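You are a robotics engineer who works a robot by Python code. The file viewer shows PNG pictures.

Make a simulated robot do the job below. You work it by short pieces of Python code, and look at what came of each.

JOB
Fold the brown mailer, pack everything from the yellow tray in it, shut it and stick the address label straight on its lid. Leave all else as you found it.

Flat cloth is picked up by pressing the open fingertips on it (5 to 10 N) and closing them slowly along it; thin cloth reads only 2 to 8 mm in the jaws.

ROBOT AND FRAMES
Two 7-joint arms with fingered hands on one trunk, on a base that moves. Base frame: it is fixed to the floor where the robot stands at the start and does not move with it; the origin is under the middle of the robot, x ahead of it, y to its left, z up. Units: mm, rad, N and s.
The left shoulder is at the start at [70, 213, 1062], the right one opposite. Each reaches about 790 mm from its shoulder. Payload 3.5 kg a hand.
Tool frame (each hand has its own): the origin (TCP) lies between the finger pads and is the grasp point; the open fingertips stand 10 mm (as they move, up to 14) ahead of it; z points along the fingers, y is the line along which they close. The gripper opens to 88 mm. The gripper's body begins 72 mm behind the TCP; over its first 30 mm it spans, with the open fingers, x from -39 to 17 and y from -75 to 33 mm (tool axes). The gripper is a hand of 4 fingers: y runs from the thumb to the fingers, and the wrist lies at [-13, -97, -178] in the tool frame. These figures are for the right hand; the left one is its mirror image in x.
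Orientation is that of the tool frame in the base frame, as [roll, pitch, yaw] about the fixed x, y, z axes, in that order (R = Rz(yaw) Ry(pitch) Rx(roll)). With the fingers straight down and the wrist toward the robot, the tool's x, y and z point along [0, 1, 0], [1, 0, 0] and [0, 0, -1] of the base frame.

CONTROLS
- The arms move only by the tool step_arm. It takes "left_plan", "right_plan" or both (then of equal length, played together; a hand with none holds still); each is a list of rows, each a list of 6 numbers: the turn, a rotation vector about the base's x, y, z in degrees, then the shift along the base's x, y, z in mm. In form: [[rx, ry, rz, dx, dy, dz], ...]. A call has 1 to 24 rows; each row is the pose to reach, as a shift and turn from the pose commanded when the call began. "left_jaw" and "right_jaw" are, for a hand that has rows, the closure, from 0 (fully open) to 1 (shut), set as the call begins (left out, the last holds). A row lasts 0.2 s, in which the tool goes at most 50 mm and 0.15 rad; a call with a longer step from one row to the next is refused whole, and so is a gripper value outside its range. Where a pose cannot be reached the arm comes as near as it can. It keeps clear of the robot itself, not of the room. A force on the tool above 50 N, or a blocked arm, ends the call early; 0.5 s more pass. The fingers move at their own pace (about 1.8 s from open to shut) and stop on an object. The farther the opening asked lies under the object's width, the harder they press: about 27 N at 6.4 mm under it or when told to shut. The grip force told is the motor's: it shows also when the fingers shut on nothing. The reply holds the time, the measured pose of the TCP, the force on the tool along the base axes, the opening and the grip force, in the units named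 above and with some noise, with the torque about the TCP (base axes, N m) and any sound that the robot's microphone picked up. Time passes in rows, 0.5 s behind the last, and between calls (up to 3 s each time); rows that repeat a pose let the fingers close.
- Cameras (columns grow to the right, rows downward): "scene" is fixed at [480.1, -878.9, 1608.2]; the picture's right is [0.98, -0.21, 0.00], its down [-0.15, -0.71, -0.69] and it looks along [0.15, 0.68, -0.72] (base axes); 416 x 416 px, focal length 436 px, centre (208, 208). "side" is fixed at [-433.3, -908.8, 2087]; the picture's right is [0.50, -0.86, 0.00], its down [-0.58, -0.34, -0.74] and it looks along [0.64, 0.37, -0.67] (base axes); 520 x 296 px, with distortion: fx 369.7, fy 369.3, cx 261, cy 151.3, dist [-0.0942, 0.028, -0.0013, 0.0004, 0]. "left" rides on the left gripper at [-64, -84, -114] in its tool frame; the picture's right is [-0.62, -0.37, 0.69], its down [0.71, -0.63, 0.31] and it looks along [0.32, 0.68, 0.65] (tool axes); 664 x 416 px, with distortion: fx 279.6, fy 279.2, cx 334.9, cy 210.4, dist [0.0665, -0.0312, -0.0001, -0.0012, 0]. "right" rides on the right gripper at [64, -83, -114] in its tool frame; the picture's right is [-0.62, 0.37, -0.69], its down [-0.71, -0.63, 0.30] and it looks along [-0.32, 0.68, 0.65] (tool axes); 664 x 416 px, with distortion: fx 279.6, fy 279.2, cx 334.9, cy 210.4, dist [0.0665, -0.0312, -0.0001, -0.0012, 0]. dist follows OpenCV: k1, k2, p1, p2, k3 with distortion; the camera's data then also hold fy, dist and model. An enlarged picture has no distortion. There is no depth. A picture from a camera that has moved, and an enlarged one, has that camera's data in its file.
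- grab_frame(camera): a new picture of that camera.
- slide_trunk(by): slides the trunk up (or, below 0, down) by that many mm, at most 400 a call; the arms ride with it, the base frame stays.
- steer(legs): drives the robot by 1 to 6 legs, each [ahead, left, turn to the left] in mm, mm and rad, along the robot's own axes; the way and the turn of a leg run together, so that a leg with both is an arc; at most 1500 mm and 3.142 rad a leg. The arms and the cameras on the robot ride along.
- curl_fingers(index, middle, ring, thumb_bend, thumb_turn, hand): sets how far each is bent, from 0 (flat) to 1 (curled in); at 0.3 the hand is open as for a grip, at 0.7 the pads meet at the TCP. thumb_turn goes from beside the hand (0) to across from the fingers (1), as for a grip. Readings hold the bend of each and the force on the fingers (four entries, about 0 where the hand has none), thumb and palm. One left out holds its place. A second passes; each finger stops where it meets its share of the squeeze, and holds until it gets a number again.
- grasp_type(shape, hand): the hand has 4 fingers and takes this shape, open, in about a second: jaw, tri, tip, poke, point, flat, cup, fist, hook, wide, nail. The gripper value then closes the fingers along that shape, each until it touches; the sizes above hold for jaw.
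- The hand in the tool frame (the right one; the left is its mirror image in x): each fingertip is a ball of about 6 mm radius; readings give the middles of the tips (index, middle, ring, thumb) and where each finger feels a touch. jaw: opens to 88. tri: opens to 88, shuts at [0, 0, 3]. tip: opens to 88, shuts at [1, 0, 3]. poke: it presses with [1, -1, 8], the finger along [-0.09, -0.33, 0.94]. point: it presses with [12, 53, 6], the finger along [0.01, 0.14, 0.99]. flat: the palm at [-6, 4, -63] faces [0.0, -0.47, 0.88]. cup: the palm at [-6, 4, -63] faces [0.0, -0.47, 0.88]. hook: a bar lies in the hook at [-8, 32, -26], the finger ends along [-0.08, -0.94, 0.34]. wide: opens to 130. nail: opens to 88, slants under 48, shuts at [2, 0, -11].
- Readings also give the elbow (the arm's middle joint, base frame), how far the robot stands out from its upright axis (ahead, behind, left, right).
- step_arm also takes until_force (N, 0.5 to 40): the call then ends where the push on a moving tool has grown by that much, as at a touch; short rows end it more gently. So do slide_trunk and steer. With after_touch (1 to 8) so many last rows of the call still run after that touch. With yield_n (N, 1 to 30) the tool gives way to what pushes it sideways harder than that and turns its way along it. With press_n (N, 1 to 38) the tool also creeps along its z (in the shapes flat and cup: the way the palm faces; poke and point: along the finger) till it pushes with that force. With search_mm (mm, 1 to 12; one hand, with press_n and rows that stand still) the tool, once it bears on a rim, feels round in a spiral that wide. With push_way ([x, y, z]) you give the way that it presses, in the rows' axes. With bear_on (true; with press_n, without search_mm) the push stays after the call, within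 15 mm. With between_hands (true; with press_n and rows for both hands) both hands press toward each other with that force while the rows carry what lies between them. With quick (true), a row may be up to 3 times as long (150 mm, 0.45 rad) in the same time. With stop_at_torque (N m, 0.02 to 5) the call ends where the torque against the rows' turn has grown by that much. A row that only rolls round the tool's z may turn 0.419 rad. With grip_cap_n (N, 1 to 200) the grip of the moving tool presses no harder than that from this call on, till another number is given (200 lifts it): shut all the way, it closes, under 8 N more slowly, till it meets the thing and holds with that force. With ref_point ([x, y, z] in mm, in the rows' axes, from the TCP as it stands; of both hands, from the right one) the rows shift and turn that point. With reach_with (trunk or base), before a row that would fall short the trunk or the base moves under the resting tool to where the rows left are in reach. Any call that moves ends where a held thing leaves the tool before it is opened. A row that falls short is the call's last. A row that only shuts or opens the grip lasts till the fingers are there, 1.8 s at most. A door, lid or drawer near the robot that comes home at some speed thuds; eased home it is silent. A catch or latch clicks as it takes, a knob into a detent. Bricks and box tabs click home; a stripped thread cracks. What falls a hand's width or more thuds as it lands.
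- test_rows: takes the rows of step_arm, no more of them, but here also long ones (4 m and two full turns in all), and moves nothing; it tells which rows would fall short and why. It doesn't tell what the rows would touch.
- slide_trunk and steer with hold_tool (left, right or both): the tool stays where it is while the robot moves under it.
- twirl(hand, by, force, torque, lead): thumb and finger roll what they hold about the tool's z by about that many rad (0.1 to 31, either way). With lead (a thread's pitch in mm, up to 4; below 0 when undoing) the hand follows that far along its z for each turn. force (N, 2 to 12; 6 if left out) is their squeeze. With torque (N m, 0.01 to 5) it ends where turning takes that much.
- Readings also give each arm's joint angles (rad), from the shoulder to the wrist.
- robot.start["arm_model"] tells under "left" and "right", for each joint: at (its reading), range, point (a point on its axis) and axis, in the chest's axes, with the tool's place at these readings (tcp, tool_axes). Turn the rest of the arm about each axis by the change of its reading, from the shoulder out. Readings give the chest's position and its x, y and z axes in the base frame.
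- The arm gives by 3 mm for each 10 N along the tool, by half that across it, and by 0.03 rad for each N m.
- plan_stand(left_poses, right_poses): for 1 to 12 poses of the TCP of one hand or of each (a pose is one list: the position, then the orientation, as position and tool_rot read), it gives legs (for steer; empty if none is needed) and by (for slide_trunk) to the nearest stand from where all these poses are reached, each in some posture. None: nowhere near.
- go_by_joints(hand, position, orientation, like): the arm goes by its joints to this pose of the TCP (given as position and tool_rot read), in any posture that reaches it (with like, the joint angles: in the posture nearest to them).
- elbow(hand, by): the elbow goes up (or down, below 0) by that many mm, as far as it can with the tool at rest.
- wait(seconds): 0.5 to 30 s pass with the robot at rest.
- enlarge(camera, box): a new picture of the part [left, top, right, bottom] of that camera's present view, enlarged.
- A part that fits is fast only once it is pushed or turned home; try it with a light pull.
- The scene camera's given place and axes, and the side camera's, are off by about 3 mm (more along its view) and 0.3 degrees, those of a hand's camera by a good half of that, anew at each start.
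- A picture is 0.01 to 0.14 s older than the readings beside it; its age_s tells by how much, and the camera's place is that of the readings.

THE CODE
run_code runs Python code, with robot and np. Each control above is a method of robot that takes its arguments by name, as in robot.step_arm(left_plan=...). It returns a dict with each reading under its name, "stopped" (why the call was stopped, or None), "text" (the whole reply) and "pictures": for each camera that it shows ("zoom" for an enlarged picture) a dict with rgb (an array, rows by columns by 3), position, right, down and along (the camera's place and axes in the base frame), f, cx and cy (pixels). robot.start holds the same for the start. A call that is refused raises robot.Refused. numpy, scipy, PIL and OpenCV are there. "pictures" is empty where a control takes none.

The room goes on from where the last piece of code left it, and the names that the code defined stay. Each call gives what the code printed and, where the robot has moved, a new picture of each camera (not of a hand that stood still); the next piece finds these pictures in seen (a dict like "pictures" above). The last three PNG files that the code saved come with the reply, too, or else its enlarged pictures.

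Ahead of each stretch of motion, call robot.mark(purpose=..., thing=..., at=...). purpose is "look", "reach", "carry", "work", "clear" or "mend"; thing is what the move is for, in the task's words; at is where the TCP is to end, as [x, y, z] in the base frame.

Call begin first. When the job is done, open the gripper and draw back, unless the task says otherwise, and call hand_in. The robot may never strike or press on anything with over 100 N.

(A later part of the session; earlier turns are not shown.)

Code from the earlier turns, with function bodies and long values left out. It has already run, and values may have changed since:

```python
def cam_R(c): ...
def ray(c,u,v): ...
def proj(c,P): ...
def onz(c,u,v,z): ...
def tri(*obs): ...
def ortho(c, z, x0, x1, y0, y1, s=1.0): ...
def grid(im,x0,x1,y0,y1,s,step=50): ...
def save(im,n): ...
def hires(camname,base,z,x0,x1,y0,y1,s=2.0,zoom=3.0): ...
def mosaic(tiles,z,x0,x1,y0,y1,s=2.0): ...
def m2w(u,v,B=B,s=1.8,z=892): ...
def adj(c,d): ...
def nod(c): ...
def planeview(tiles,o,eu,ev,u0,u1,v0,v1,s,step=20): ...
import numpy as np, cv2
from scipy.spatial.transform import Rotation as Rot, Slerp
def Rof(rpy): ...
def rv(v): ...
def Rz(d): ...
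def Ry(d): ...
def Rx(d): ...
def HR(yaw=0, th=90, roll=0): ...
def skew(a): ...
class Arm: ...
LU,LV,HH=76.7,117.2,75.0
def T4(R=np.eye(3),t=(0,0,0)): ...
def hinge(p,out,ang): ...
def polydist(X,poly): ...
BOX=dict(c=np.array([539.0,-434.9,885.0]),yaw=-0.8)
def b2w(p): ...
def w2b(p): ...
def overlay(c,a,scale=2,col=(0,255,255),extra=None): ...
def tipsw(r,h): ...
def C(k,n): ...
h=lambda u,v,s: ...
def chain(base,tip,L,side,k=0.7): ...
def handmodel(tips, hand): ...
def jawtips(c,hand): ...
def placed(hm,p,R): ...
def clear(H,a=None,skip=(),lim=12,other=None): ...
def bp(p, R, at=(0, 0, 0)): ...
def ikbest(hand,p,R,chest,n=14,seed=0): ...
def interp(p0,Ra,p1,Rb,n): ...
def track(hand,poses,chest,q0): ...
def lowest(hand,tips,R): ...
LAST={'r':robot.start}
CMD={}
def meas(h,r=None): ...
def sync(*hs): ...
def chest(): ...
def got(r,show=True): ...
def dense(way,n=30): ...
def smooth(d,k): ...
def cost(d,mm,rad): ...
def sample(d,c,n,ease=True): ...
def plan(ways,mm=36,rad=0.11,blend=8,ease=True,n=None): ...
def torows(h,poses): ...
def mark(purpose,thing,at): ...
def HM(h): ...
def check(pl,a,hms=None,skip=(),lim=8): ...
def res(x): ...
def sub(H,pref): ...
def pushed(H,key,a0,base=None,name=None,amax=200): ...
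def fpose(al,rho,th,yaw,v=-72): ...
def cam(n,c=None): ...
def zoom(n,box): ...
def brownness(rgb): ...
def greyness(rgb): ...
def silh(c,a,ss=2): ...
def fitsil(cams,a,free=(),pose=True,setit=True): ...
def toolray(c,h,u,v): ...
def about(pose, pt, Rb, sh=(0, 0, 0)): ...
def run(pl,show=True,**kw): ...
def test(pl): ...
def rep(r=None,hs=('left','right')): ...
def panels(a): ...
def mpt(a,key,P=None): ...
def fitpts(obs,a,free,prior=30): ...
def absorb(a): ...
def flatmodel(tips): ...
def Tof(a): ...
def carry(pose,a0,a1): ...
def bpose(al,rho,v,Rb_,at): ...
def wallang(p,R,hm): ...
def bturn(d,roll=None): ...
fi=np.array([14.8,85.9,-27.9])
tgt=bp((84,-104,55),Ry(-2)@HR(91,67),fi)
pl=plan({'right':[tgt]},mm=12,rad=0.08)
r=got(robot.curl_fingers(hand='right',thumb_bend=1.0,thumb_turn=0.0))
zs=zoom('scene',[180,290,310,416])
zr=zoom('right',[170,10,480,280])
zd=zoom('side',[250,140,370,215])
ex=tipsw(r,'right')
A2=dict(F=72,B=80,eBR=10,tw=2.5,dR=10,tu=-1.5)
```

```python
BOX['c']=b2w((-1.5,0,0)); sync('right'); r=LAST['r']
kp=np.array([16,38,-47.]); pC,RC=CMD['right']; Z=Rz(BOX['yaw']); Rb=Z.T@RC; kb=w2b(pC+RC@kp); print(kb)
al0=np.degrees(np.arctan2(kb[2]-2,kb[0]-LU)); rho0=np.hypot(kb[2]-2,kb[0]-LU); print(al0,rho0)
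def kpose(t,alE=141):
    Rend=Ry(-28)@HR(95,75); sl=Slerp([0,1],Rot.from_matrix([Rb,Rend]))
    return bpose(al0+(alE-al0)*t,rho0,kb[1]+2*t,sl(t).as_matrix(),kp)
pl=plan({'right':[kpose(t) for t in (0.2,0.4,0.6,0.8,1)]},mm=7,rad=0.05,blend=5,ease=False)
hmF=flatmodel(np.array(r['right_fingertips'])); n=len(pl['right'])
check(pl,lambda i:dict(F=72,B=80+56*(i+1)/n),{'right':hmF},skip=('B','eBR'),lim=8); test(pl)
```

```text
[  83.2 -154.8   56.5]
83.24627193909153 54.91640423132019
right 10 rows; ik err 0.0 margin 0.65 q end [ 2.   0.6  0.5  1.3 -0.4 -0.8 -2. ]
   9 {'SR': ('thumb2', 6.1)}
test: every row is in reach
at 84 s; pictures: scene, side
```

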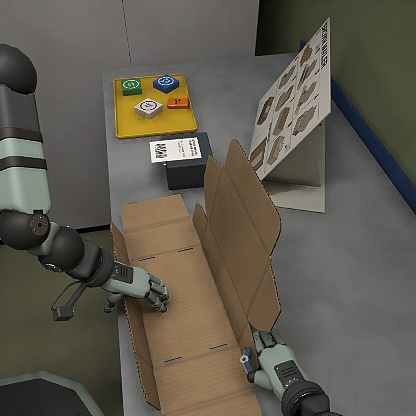

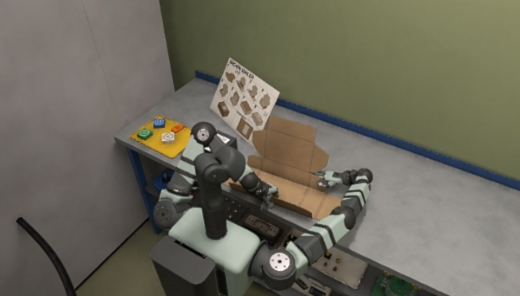

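```python
mark('work','brown mailer: crease the back wall past upright',pl['right'][-1][0])
r=run(pl,until_force=11)
print(r.get('left_touch'),r.get('right_touch'),w2b(tipsw(r,'left')),w2b(tipsw(r,'right')),r['right_fingertips'],sep='\n')
zs=zoom('scene',[60,150,330,416]); cr=cam('right'); zd=zoom('side',[210,100,370,230])
A2=dict(F=72,B=130,eBR=4,tw=2)
save(overlay(zs,A2,2.2),'v1.png'); save(overlay(cr,A2,1.6),'v3.png'); save(overlay(zd,A2,2),'v2.png')
```

```text
t 85.5 stopped: stopped in row 5 (right hand): the held thing left the tool; the commanded pose is now the measured one | []
  left box [-81.8   1.1  12. ] rpy [-179.5   -3.1   81.8] F [-6.1  1.5 27.3] w 87.5 ff [0.0, 26.9, 0.1, 0.0, 0.1, 0.0] q [2.39, 0.06, 1.07, 2.21, 1.03, 0.15, 0.34]
  right box [  96.  -175.     2.4] rpy [ 160.1   10.8 -174.2] F [3.5 0.5 1.9] w 40.5 ff [4.1, 0.0, 0.0, 0.0, 0.4, 0.0] q [1.8, 0.53, 0.79, 0.96, -0.25, -1.15, -1.75]
[None, [6.2, 51.5, 8.5], None, None]
[[18.1, 82.2, -20.2], None, None, [31.5, 7.0, -59.8]]
[[ -33.7  -15.2    9.3]
 [ -31.2   -1.7    9.3]
 [ -27.4   11.8   13. ]
 [-130.4   11.6   11.5]]
[[  72.  -105.8   46.3]
 [  95.6  -96.4   48.5]
 [ 113.3 -104.1   54.6]
 [  52.2 -156.9   49.3]]
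[[14.4, 81.5, -20.9], [-9.3, 89.3, -15.7], [-27.7, 82.7, -20.9], [33.9, 36.0, -44.6]]
at 86 s; pictures: scene, right, side, v1.png, v3.png, v2.png
```

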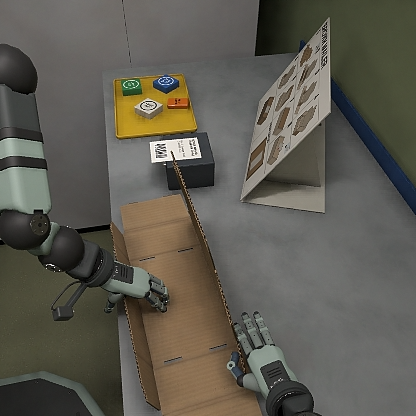

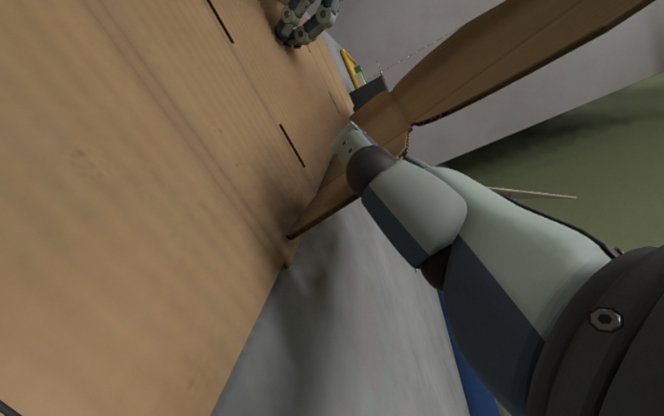

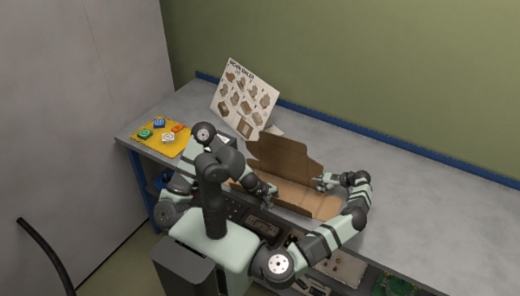

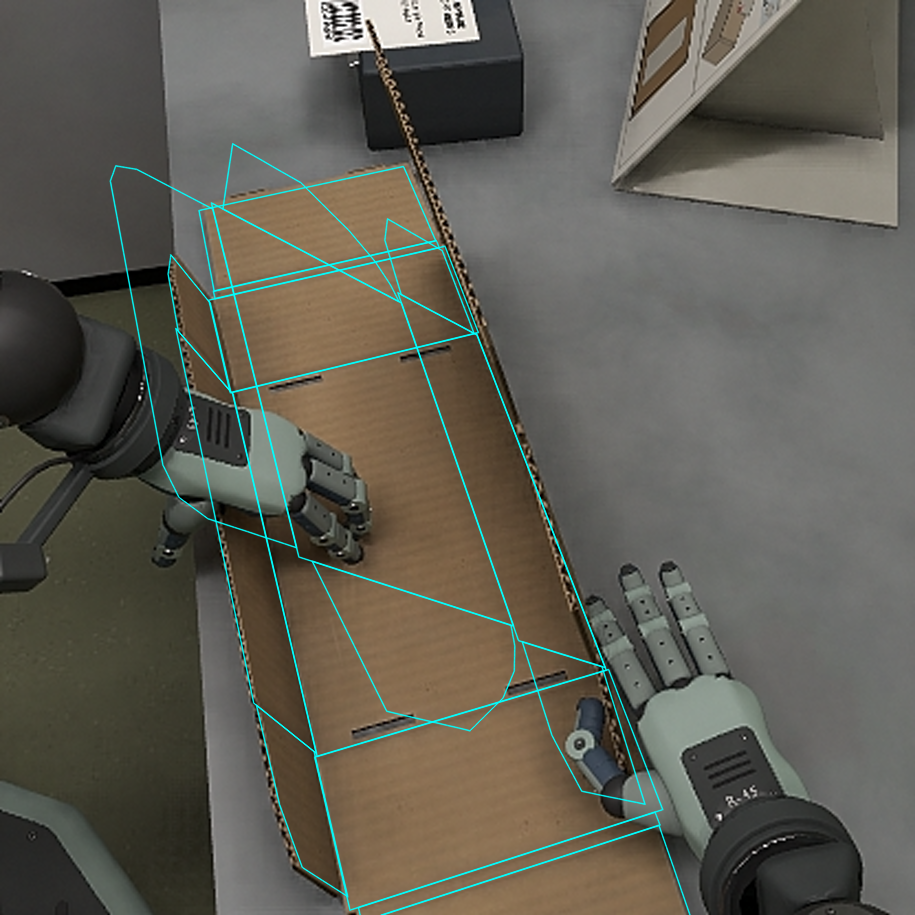

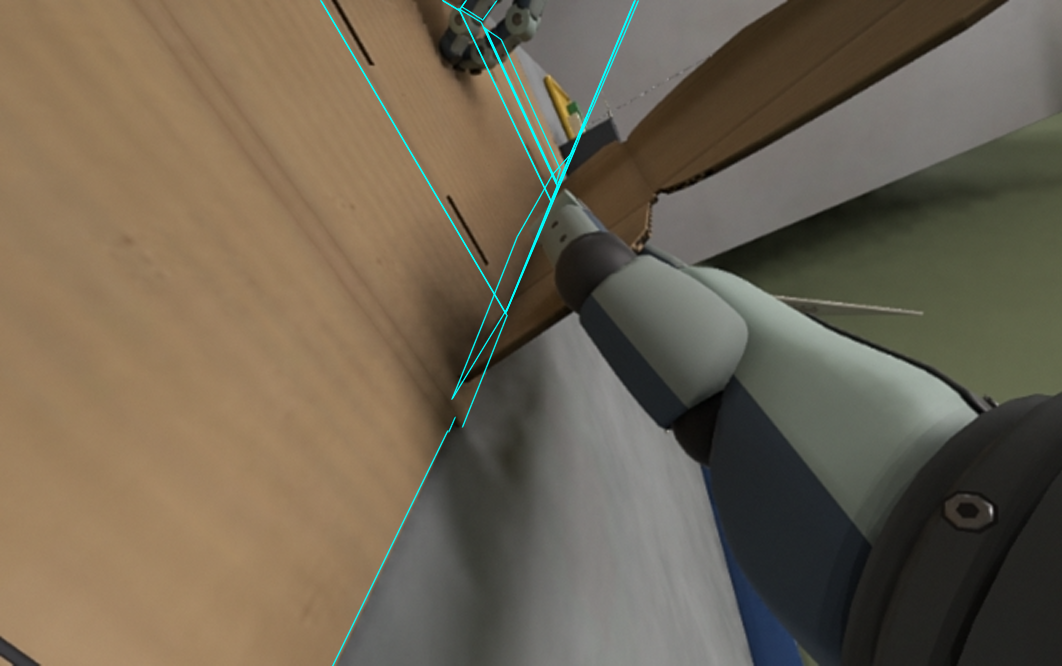

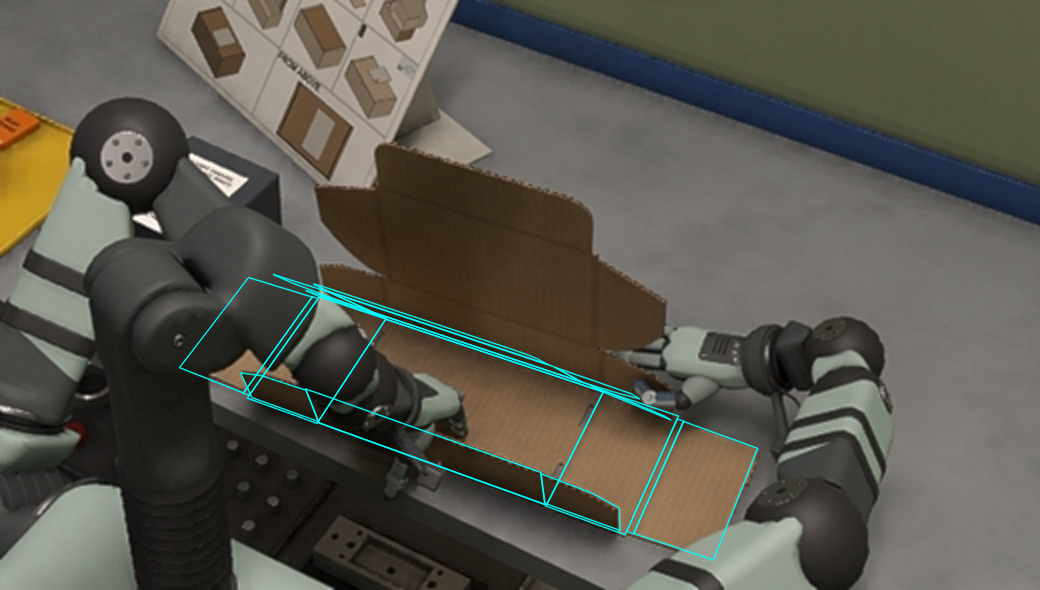

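```python
sync('right')
def kpose(t,alE=141):
    Rend=Ry(-28)@HR(95,75); sl=Slerp([0,1],Rot.from_matrix([Rb,Rend]))
    return bpose(al0+(alE-al0)*t,rho0+8*max(0,t-0.35),kb[1]+4*t,sl(t).as_matrix(),kp)
pl=plan({'right':[kpose(t) for t in (0.5,0.65,0.8,0.9,1)]},mm=7,rad=0.05,blend=5,ease=False)
print([np.round(w2b(p+R@np.array([14,82,-21.]))) for p,R in pl['right']])
mark('work','brown mailer: crease the back wall past upright',pl['right'][-1][0])
r=run(pl,until_force=9)
print(r.get('left_touch'),r.get('right_touch'),w2b(tipsw(r,'left')),w2b(tipsw(r,'right')),r['right_fingertips'],sep='\n')
zs=zoom('scene',[60,150,330,416]); cr=cam('right'); zd=zoom('side',[210,100,370,230])
A2=dict(F=72,B=130,eBR=4,tw=2)
save(overlay(zs,A2,2.2),'v1.png'); save(overlay(cr,A2,1.6),'v3.png'); save(overlay(zd,A2,2),'v2.png')
```

```text
[array([  64., -104.,   45.]), array([  57., -103.,   43.]), array([  52., -102.,   41.]), array([  47., -102.,   38.]), array([  43., -102.,   35.]), array([  38., -102.,   31.]), array([  34., -102.,   27.])]
t 87.3 stopped: stopped in row 4 (right hand): the force on the tool changed by as much as was asked; the commanded pose now lies on the row's line, as far along as the tool got | []
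  left box [-81.6   0.6  11.8] rpy [-179.6   -3.    81.8] F [-6.9  1.3 28.9] w 87.9 ff [0.1, 29.4, 0.0, 0.1, 0.0, 0.1] q [2.39, 0.07, 1.07, 2.21, 1.03, 0.15, 0.34]
  right box [  89.5 -177.3    4.2] rpy [ 161.3   15.  -173.9] F [ 8.5 -1.4 -0.4] w 41.0 ff [8.6, 0.0, 0.0, 0.1, 0.8, 0.0] q [1.87, 0.57, 0.71, 1.09, -0.28, -1.04, -1.8]
[None, [6.1, 51.7, 10.1], None, None]
[[13.5, 82.8, -21.0], None, None, [30.9, 9.3, -59.2]]
[[ -33.6  -15.7    9.2]
 [ -30.1   -1.4    8. ]
 [ -27.2   11.3   12.8]
 [-130.2   11.1   11.2]]
[[  67.3 -107.    46.2]
 [  85.2  -97.9   49.8]
 [ 103.1 -105.3   56. ]
 [  39.6 -156.2   46.5]]
[[9.5, 81.6, -21.0], [-8.9, 89.6, -17.1], [-27.7, 82.7, -20.9], [37.0, 37.9, -43.9]]
at 87 s; pictures: scene, right, side, v1.png, v3.png, v2.png
```

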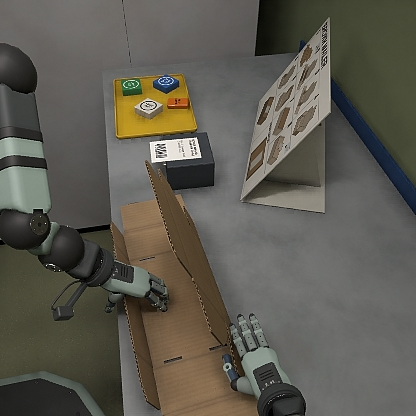

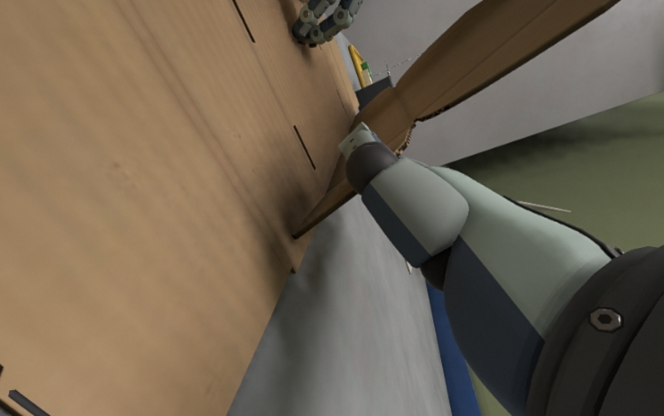

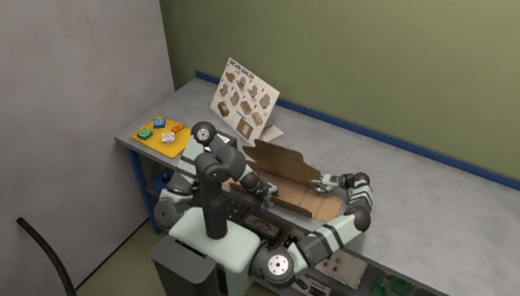

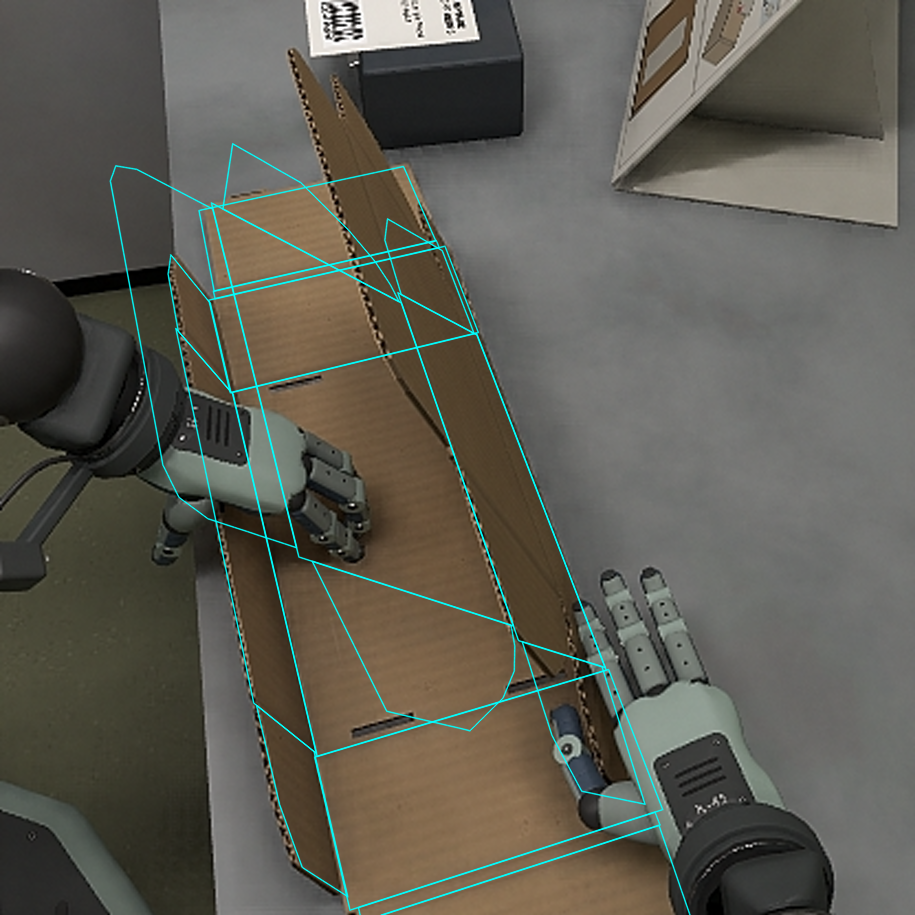

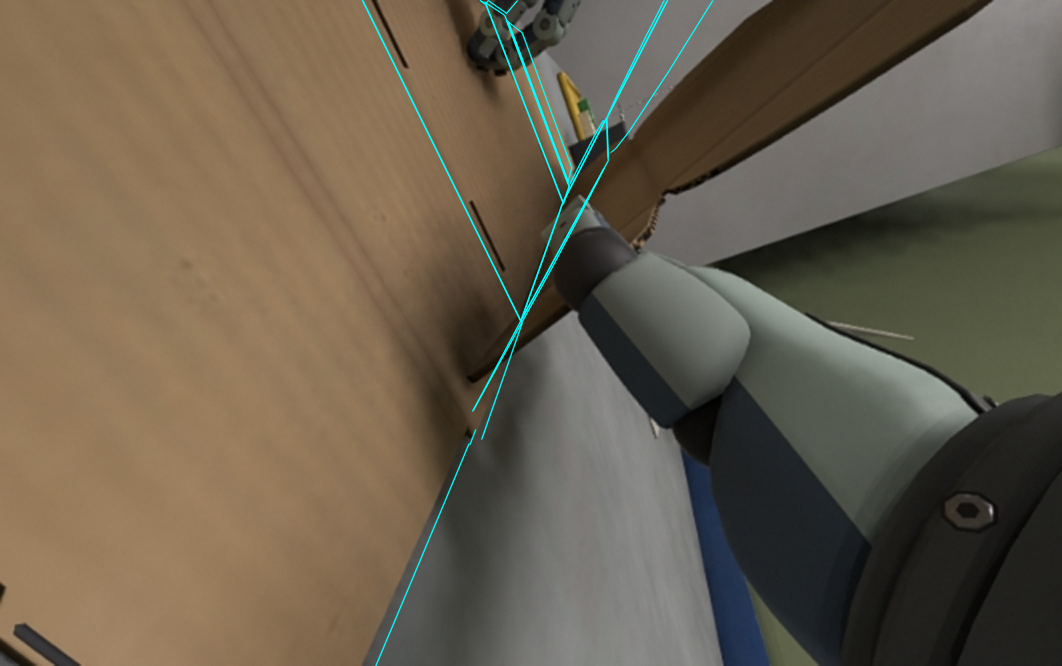

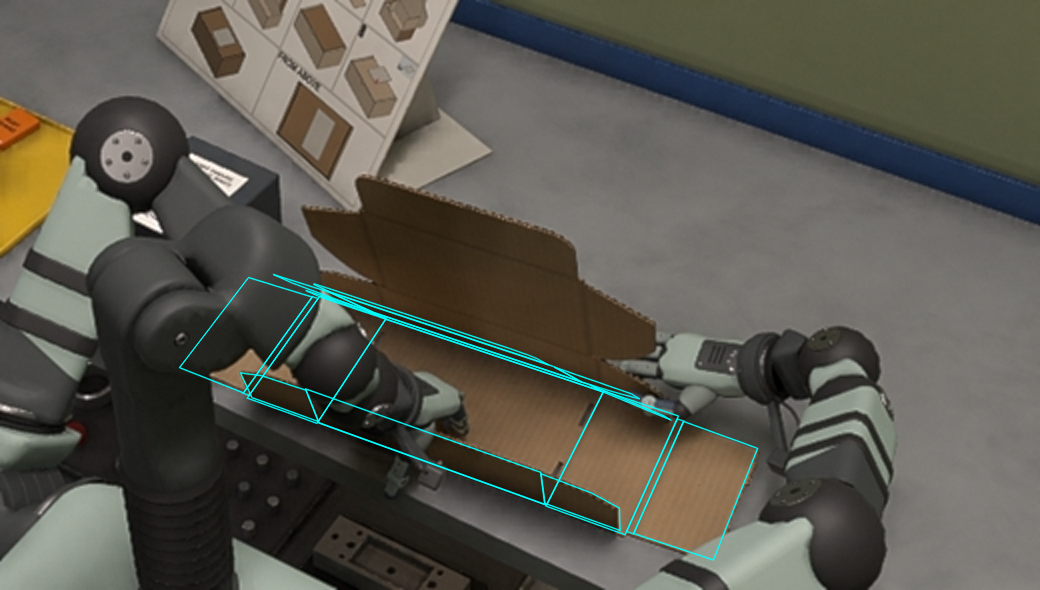

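```python
sync('right'); r=LAST['r']; fi=np.array([11,81.5,-21.]); pC,RC=CMD['right']; Z=Rz(BOX['yaw']); Rb2=Z.T@RC; ib=w2b(pC+RC@fi); print(ib)
def yawed(d,dro): 
    ax=np.array([-np.sin(np.radians(25+dro)),0,np.cos(np.radians(25+dro))]); return rv(ax*np.radians(d))@Ry(-dro)@Rb2
way=[bpose(al,rho,v,yawed(yw,ro),fi) for al,rho,v,yw,ro in ((104,48,-106,6,1),(112,52,-105,8,6),(120,56,-104,9,12),(128,59,-103,9,18),(134,60,-103,9,22))]
pl=plan({'right':way},mm=6,rad=0.05,blend=5,ease=False)
hmF=flatmodel(np.array(r['right_fingertips'])); n=len(pl['right'])
check(pl,lambda i:dict(F=72,B=112+24*(i+1)/n),{'right':hmF},skip=('B','eBR'),lim=8)
if test(pl):
    mark('work','brown mailer: crease the back wall past upright',pl['right'][-1][0])
    r=run(pl,until_force=8)
    print(r.get('left_touch'),r.get('right_touch'),w2b(tipsw(r,'left')),w2b(tipsw(r,'right')),r['right_fingertips'],sep='\n')
    zs=zoom('scene',[60,150,330,416]); cr=cam('right'); zd=zoom('side',[210,100,370,230])
    A2=dict(F=72,B=130,eBR=4,tw=2)
    save(overlay(zs,A2,2.2),'v1.png'); save(overlay(cr,A2,1.6),'v3.png'); save(overlay(zd,A2,2),'v2.png')
```

```text
[  65.8 -107.1   45.8]
right 10 rows; ik err 0.0 margin 0.84 q end [ 2.1  0.6  0.4  1.4 -0.5 -0.8 -2.1]
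   7 {'lid': ('index2', 6.9), 'dR': ('index2', 7.9)}
   8 {'lid': ('index2', 5.2), 'dR': ('index2', 6.2)}
   9 {'lid': ('index2', 3.5), 'dR': ('index2', 4.5)}
test: every row is in reach
t 88.8 stopped: stopped in row 5 (right hand): the held thing left the tool; the commanded pose is now the measured one | []
  left box [-81.8   1.9  10.8] rpy [-179.2   -3.    81.6] F [-6.8  1.4 25.6] w 87.4 ff [0.0, 25.6, 0.0, 0.1, 0.1, 0.0] q [2.39, 0.07, 1.07, 2.2, 1.03, 0.14, 0.34]
  right box [  93.1 -171.7   14. ] rpy [ 165.2   19.3 -165.6] F [2.2 0.1 0.5] w 41.0 ff [3.7, 0.1, 0.1, 0.0, 0.4, 0.0] q [1.89, 0.51, 0.67, 1.03, -0.32, -1.12, -1.87]
[None, [6.6, 53.1, 9.1], None, None]
[[11.0, 83.4, -20.2], None, None, [30.4, 13.3, -52.5]]
[[ -33.9  -14.6    7.9]
 [ -30.6   -1.2    7.9]
 [ -27.4   12.4   11.5]
 [-130.3   12.6   10.5]]
[[  61.6 -104.6   50.2]
 [  75.3  -91.3   54.1]
 [  93.4  -96.1   62.1]
 [  38.4 -153.8   50.7]]
[[7.2, 79.4, -21.3], [-8.9, 89.6, -17.1], [-27.7, 82.7, -20.9], [36.2, 38.8, -43.0]]
at 89 s; pictures: scene, right, side, v1.png, v3.png, v2.png
```

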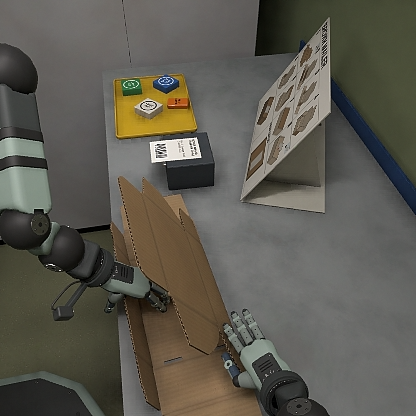

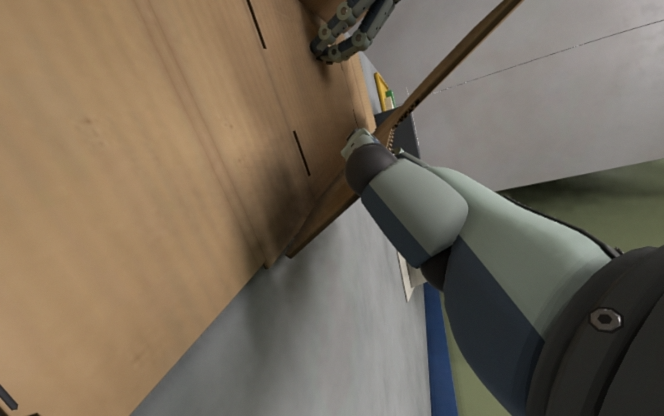

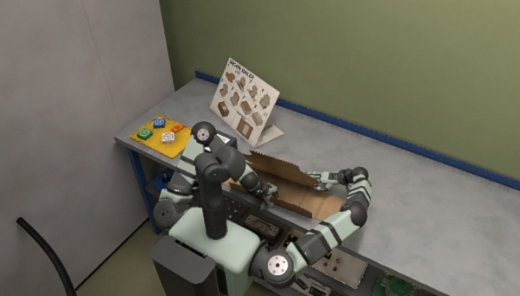

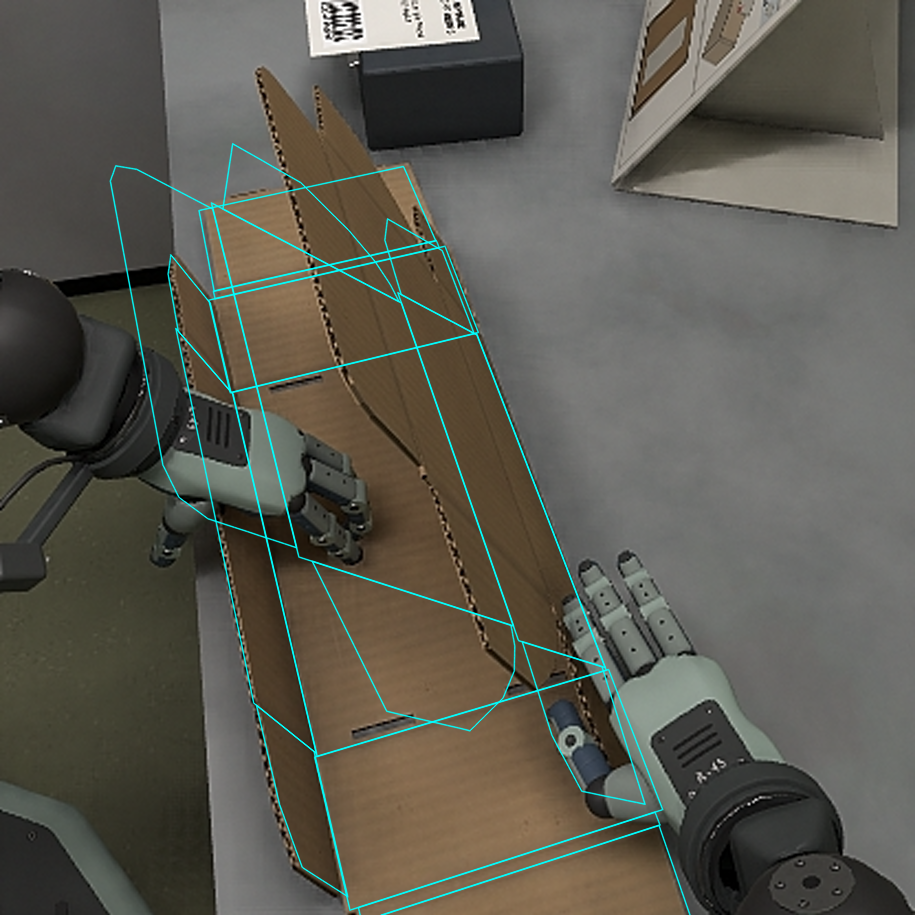

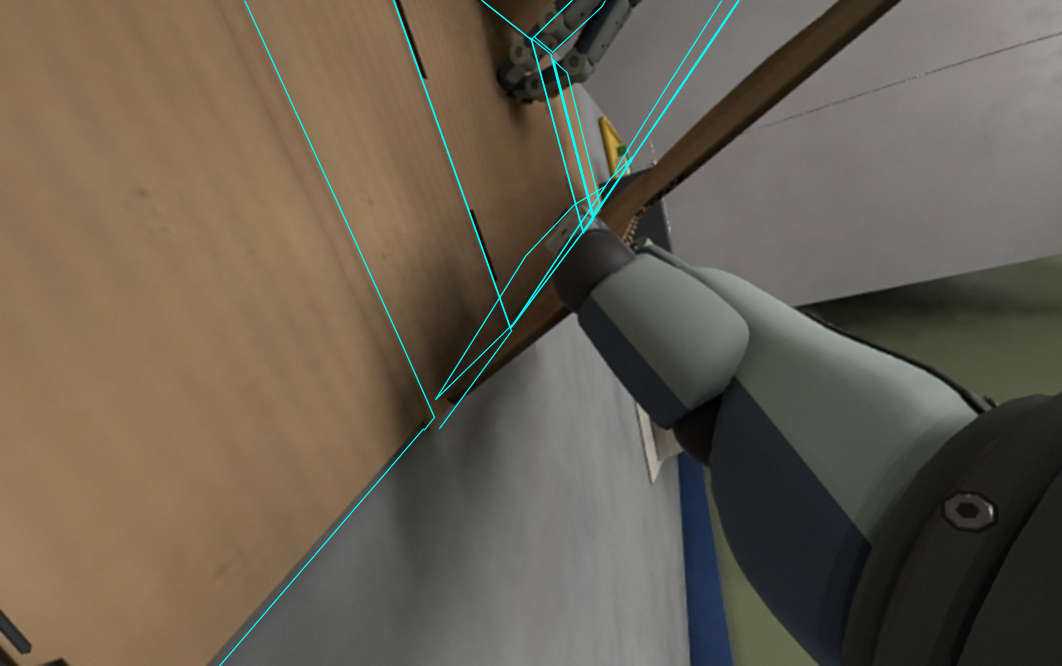

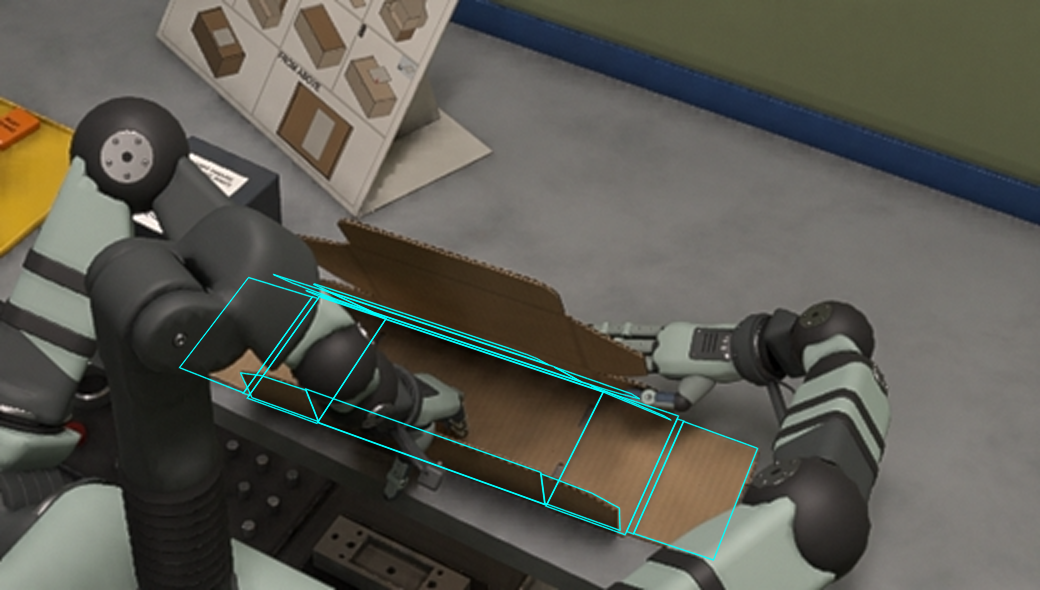

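```python
import inspect
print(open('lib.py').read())
rep()
print(CMD, BOX)
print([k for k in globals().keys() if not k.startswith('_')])
```

```text
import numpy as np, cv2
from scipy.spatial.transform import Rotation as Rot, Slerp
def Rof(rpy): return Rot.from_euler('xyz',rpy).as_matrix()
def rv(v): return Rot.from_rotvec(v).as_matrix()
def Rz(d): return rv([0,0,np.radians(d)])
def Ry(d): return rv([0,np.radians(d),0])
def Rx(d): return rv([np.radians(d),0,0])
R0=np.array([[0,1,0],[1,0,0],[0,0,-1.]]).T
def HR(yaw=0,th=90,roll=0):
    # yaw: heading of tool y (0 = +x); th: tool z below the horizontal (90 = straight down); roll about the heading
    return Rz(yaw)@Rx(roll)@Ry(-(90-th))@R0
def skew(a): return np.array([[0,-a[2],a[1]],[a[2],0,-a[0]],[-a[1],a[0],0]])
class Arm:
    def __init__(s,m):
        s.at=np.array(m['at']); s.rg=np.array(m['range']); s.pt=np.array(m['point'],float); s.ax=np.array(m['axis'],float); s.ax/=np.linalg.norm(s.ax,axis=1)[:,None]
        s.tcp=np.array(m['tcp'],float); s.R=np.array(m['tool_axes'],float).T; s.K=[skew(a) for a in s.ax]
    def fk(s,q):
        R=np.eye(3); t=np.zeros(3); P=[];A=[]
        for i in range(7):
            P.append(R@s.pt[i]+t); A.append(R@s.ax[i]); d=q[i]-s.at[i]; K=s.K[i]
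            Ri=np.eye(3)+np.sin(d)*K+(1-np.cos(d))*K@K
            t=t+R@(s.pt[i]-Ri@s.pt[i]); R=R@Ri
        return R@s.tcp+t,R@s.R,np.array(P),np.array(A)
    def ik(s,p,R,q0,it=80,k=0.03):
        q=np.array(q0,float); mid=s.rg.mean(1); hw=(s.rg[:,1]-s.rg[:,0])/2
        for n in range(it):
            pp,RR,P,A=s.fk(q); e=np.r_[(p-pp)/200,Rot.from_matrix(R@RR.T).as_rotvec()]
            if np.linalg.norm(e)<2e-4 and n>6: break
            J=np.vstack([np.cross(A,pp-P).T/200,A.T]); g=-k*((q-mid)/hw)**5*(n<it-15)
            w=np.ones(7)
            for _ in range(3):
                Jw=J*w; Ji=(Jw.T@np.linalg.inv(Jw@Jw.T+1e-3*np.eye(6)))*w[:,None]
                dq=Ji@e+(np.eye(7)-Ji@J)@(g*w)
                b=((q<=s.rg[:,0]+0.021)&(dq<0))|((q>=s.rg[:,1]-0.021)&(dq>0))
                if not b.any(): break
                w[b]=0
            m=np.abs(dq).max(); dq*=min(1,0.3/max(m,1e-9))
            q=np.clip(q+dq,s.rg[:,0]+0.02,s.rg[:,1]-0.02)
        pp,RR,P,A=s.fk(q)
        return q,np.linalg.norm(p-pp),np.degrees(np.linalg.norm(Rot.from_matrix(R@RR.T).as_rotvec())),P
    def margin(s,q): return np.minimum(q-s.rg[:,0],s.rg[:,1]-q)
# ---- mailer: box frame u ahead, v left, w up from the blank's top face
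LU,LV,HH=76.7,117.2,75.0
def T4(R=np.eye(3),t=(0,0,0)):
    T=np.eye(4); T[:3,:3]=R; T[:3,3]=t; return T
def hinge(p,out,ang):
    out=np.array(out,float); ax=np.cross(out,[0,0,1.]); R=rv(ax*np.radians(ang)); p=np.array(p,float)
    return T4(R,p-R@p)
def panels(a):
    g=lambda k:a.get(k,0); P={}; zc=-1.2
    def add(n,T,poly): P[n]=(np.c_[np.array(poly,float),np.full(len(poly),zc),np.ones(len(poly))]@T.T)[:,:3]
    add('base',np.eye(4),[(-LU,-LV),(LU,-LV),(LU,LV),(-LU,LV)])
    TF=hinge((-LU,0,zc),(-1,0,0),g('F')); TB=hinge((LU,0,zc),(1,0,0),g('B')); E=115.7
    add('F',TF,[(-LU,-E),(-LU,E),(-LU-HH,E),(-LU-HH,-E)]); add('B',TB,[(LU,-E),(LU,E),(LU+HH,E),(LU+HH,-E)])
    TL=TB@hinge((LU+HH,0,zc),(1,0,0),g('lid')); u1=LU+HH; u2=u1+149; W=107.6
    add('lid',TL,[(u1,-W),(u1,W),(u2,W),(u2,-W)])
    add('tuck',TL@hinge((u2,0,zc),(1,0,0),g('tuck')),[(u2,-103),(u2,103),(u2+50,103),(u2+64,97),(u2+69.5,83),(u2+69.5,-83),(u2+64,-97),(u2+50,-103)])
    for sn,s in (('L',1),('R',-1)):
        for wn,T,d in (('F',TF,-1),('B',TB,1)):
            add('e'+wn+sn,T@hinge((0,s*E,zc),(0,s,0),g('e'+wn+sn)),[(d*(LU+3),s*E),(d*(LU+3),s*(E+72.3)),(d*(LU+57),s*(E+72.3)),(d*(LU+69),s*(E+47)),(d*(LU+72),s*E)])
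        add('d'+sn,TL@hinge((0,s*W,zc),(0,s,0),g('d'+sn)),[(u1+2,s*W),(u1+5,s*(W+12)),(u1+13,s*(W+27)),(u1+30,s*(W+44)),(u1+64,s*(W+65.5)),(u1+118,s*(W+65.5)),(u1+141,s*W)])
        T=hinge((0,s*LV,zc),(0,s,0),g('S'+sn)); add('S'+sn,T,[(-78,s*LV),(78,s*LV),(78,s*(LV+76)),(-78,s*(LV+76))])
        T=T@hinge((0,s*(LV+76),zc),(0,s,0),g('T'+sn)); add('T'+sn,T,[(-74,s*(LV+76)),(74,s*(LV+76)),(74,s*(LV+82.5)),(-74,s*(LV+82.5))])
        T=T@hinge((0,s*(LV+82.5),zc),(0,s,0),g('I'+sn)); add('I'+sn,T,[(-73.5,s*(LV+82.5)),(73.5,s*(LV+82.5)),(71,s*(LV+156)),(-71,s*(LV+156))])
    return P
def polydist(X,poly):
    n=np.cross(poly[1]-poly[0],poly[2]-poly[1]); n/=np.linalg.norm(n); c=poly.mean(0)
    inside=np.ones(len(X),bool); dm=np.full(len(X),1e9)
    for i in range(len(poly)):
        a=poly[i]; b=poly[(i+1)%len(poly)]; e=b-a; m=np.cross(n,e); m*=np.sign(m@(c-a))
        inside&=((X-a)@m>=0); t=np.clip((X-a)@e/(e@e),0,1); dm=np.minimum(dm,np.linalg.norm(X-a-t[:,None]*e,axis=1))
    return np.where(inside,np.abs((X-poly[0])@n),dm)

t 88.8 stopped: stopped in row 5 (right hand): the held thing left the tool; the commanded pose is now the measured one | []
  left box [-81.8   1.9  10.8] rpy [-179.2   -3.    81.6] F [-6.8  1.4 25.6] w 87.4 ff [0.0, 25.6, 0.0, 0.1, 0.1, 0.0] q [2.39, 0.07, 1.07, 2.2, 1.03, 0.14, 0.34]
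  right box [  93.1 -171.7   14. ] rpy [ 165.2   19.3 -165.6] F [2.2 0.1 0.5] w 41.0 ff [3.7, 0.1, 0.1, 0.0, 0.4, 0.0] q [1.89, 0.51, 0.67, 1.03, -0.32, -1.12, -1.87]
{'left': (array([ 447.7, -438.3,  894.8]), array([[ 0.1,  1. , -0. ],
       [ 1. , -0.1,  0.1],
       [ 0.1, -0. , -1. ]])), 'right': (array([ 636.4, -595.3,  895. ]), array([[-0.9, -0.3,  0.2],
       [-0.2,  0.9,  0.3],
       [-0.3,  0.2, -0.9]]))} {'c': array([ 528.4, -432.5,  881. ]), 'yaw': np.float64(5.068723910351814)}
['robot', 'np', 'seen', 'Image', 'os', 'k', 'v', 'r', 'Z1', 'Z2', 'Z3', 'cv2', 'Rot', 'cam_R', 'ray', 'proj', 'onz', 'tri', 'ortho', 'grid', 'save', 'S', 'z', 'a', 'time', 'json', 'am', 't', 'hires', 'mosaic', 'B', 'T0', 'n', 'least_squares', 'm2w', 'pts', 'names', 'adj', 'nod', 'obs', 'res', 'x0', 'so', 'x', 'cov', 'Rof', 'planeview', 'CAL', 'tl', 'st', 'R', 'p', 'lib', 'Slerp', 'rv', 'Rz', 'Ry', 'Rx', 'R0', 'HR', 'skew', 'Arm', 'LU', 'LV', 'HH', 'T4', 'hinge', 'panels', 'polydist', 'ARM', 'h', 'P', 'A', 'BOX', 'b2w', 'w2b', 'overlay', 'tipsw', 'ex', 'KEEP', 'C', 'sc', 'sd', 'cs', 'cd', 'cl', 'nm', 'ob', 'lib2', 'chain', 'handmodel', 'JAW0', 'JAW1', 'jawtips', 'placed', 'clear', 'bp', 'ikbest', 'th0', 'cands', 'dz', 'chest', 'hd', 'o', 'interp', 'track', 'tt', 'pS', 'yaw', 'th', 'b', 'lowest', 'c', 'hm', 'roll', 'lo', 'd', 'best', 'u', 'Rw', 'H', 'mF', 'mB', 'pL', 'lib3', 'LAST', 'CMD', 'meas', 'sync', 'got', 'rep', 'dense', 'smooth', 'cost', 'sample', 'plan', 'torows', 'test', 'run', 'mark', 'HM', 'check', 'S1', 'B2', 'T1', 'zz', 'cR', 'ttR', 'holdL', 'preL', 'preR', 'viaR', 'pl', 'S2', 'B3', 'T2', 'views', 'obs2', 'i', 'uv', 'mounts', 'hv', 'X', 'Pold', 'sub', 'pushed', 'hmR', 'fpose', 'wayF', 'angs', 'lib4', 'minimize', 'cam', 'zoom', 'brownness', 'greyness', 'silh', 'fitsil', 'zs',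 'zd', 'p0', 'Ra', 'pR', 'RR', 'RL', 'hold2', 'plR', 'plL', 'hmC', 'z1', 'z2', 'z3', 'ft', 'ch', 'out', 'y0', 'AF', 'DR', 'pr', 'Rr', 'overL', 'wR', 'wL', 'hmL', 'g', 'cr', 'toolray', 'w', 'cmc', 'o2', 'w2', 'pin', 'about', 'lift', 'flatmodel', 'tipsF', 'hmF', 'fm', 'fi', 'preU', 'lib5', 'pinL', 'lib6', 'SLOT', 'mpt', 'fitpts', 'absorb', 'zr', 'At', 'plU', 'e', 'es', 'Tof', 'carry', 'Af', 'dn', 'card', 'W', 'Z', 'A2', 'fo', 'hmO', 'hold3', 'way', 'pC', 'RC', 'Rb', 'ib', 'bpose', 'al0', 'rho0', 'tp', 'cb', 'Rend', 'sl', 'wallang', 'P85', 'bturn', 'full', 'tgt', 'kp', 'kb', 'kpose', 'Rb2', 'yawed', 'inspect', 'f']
at 89 s; pictures: none, as the robot has not moved
```

```python
cs=cam('scene'); print(proj(cs,b2w((0,0,0))))
z1=zoom('scene',[120,150,330,360]); save(z1['rgb'],'a.png') if False else None
cr=cam('right'); cl=cam('left')
```

```text
[[179.4 299.6]]
(im, n)
at 89 s; pictures: 263_zoom.png
```

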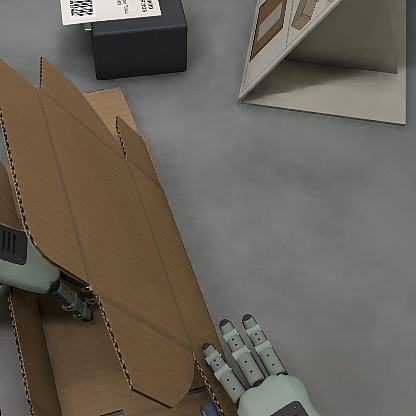

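```python
A0={'F':72,'B':120}
zs=zoom('scene',[70,170,316,416]); 
cd=cam('side'); uv=proj(cd,b2w((0,0,60)))[0]; print(uv)
zd=zoom('side',[uv[0]-90,uv[1]-55,uv[0]+90,uv[1]+47])
save(overlay(zs,A0,2),'a.png'); save(overlay(zd,A0,2),'b.png')
save(np.vstack([cr['rgb'],cl['rgb']]),'c.png')
```

```text
[277.8 180.7]
at 89 s; pictures: a.png, b.png, c.png
```

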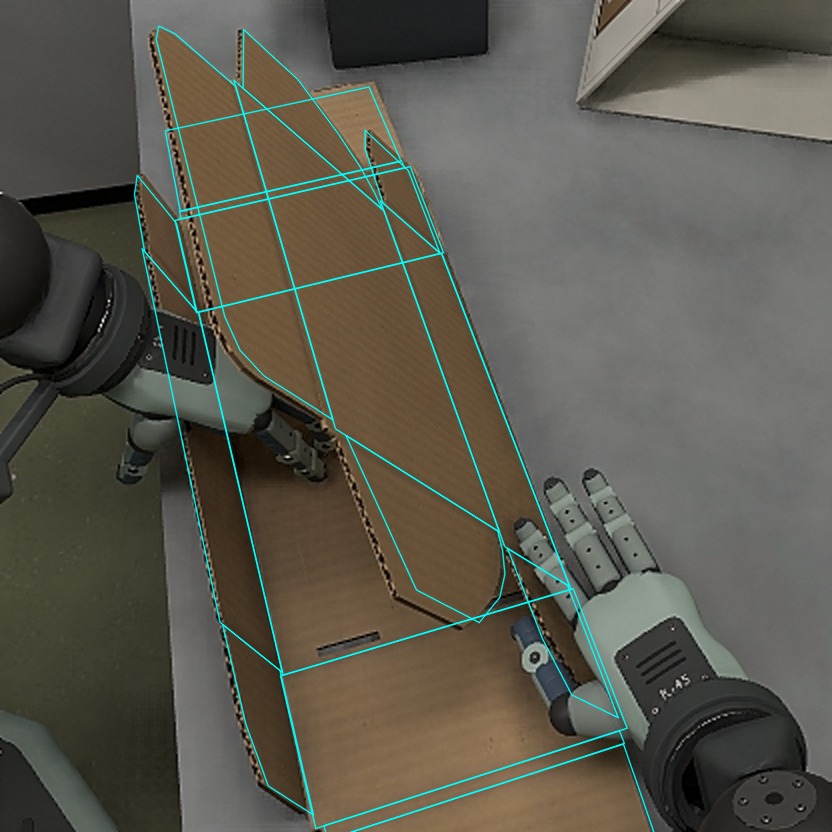

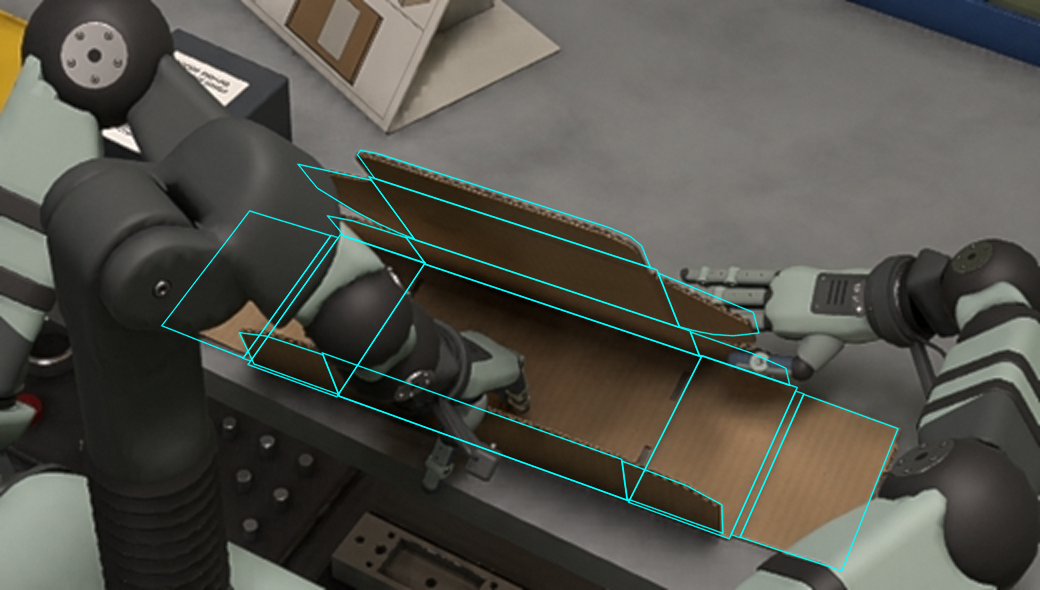

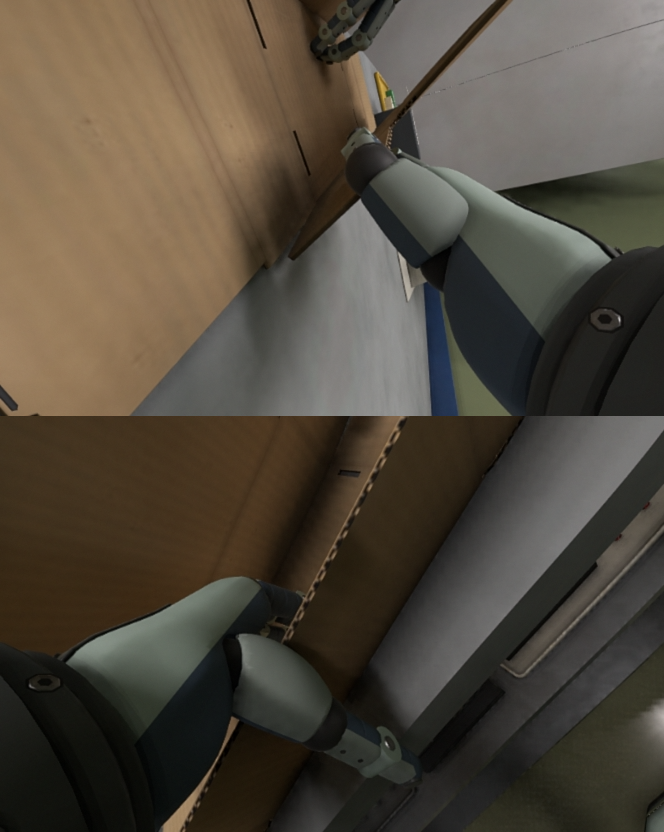

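```python
fi=np.array([11,81.5,-21.])
print(w2b(tipsw(LAST['r'],'right')))
way=[bpose(al,rho,v,yawed(yw,ro),fi) for al,rho,v,yw,ro in [(120,56,-104,9,12),(128,59,-103,9,18),(134,60,-103,9,22)]]
pl=plan({'right':way},mm=8,rad=0.04,blend=4)
print(len(pl['right']))
mark('work','back wall of the mailer',way[-1][0])
if test(pl):
    r=run(pl)
    print(w2b(tipsw(LAST['r'],'right')))
    zs=zoom('scene',[70,170,316,416]); save(overlay(zs,{'F':72,'B':134},2),'a.png')
```

```text
[[  61.6 -104.6   50.2]
 [  75.3  -91.3   54.1]
 [  93.4  -96.1   62.1]
 [  38.4 -153.8   50.7]]
8
test: every row is in reach
t 90.1 stopped: stopped in row 2 (right hand): the held thing left the tool; the commanded pose is now the measured one | []
  left box [-81.5   1.6  11.3] rpy [-179.3   -3.    81.6] F [-7.2  1.2 27. ] w 88.0 ff [0.0, 26.7, 0.0, 0.0, 0.0, 0.0] q [2.39, 0.07, 1.07, 2.2, 1.03, 0.15, 0.34]
  right box [  92.  -170.5   14.8] rpy [ 165.3   19.6 -166. ] F [2.7 0.9 1.6] w 40.9 ff [4.0, 0.0, 0.0, 0.1, 0.6, 0.0] q [1.9, 0.52, 0.66, 1.05, -0.33, -1.1, -1.87]
[[  60.7 -102.2   48.6]
 [  74.5  -90.    54.8]
 [  92.6  -94.9   62.9]
 [  35.7 -152.2   50.4]]
at 90 s; pictures: scene, side, a.png
```

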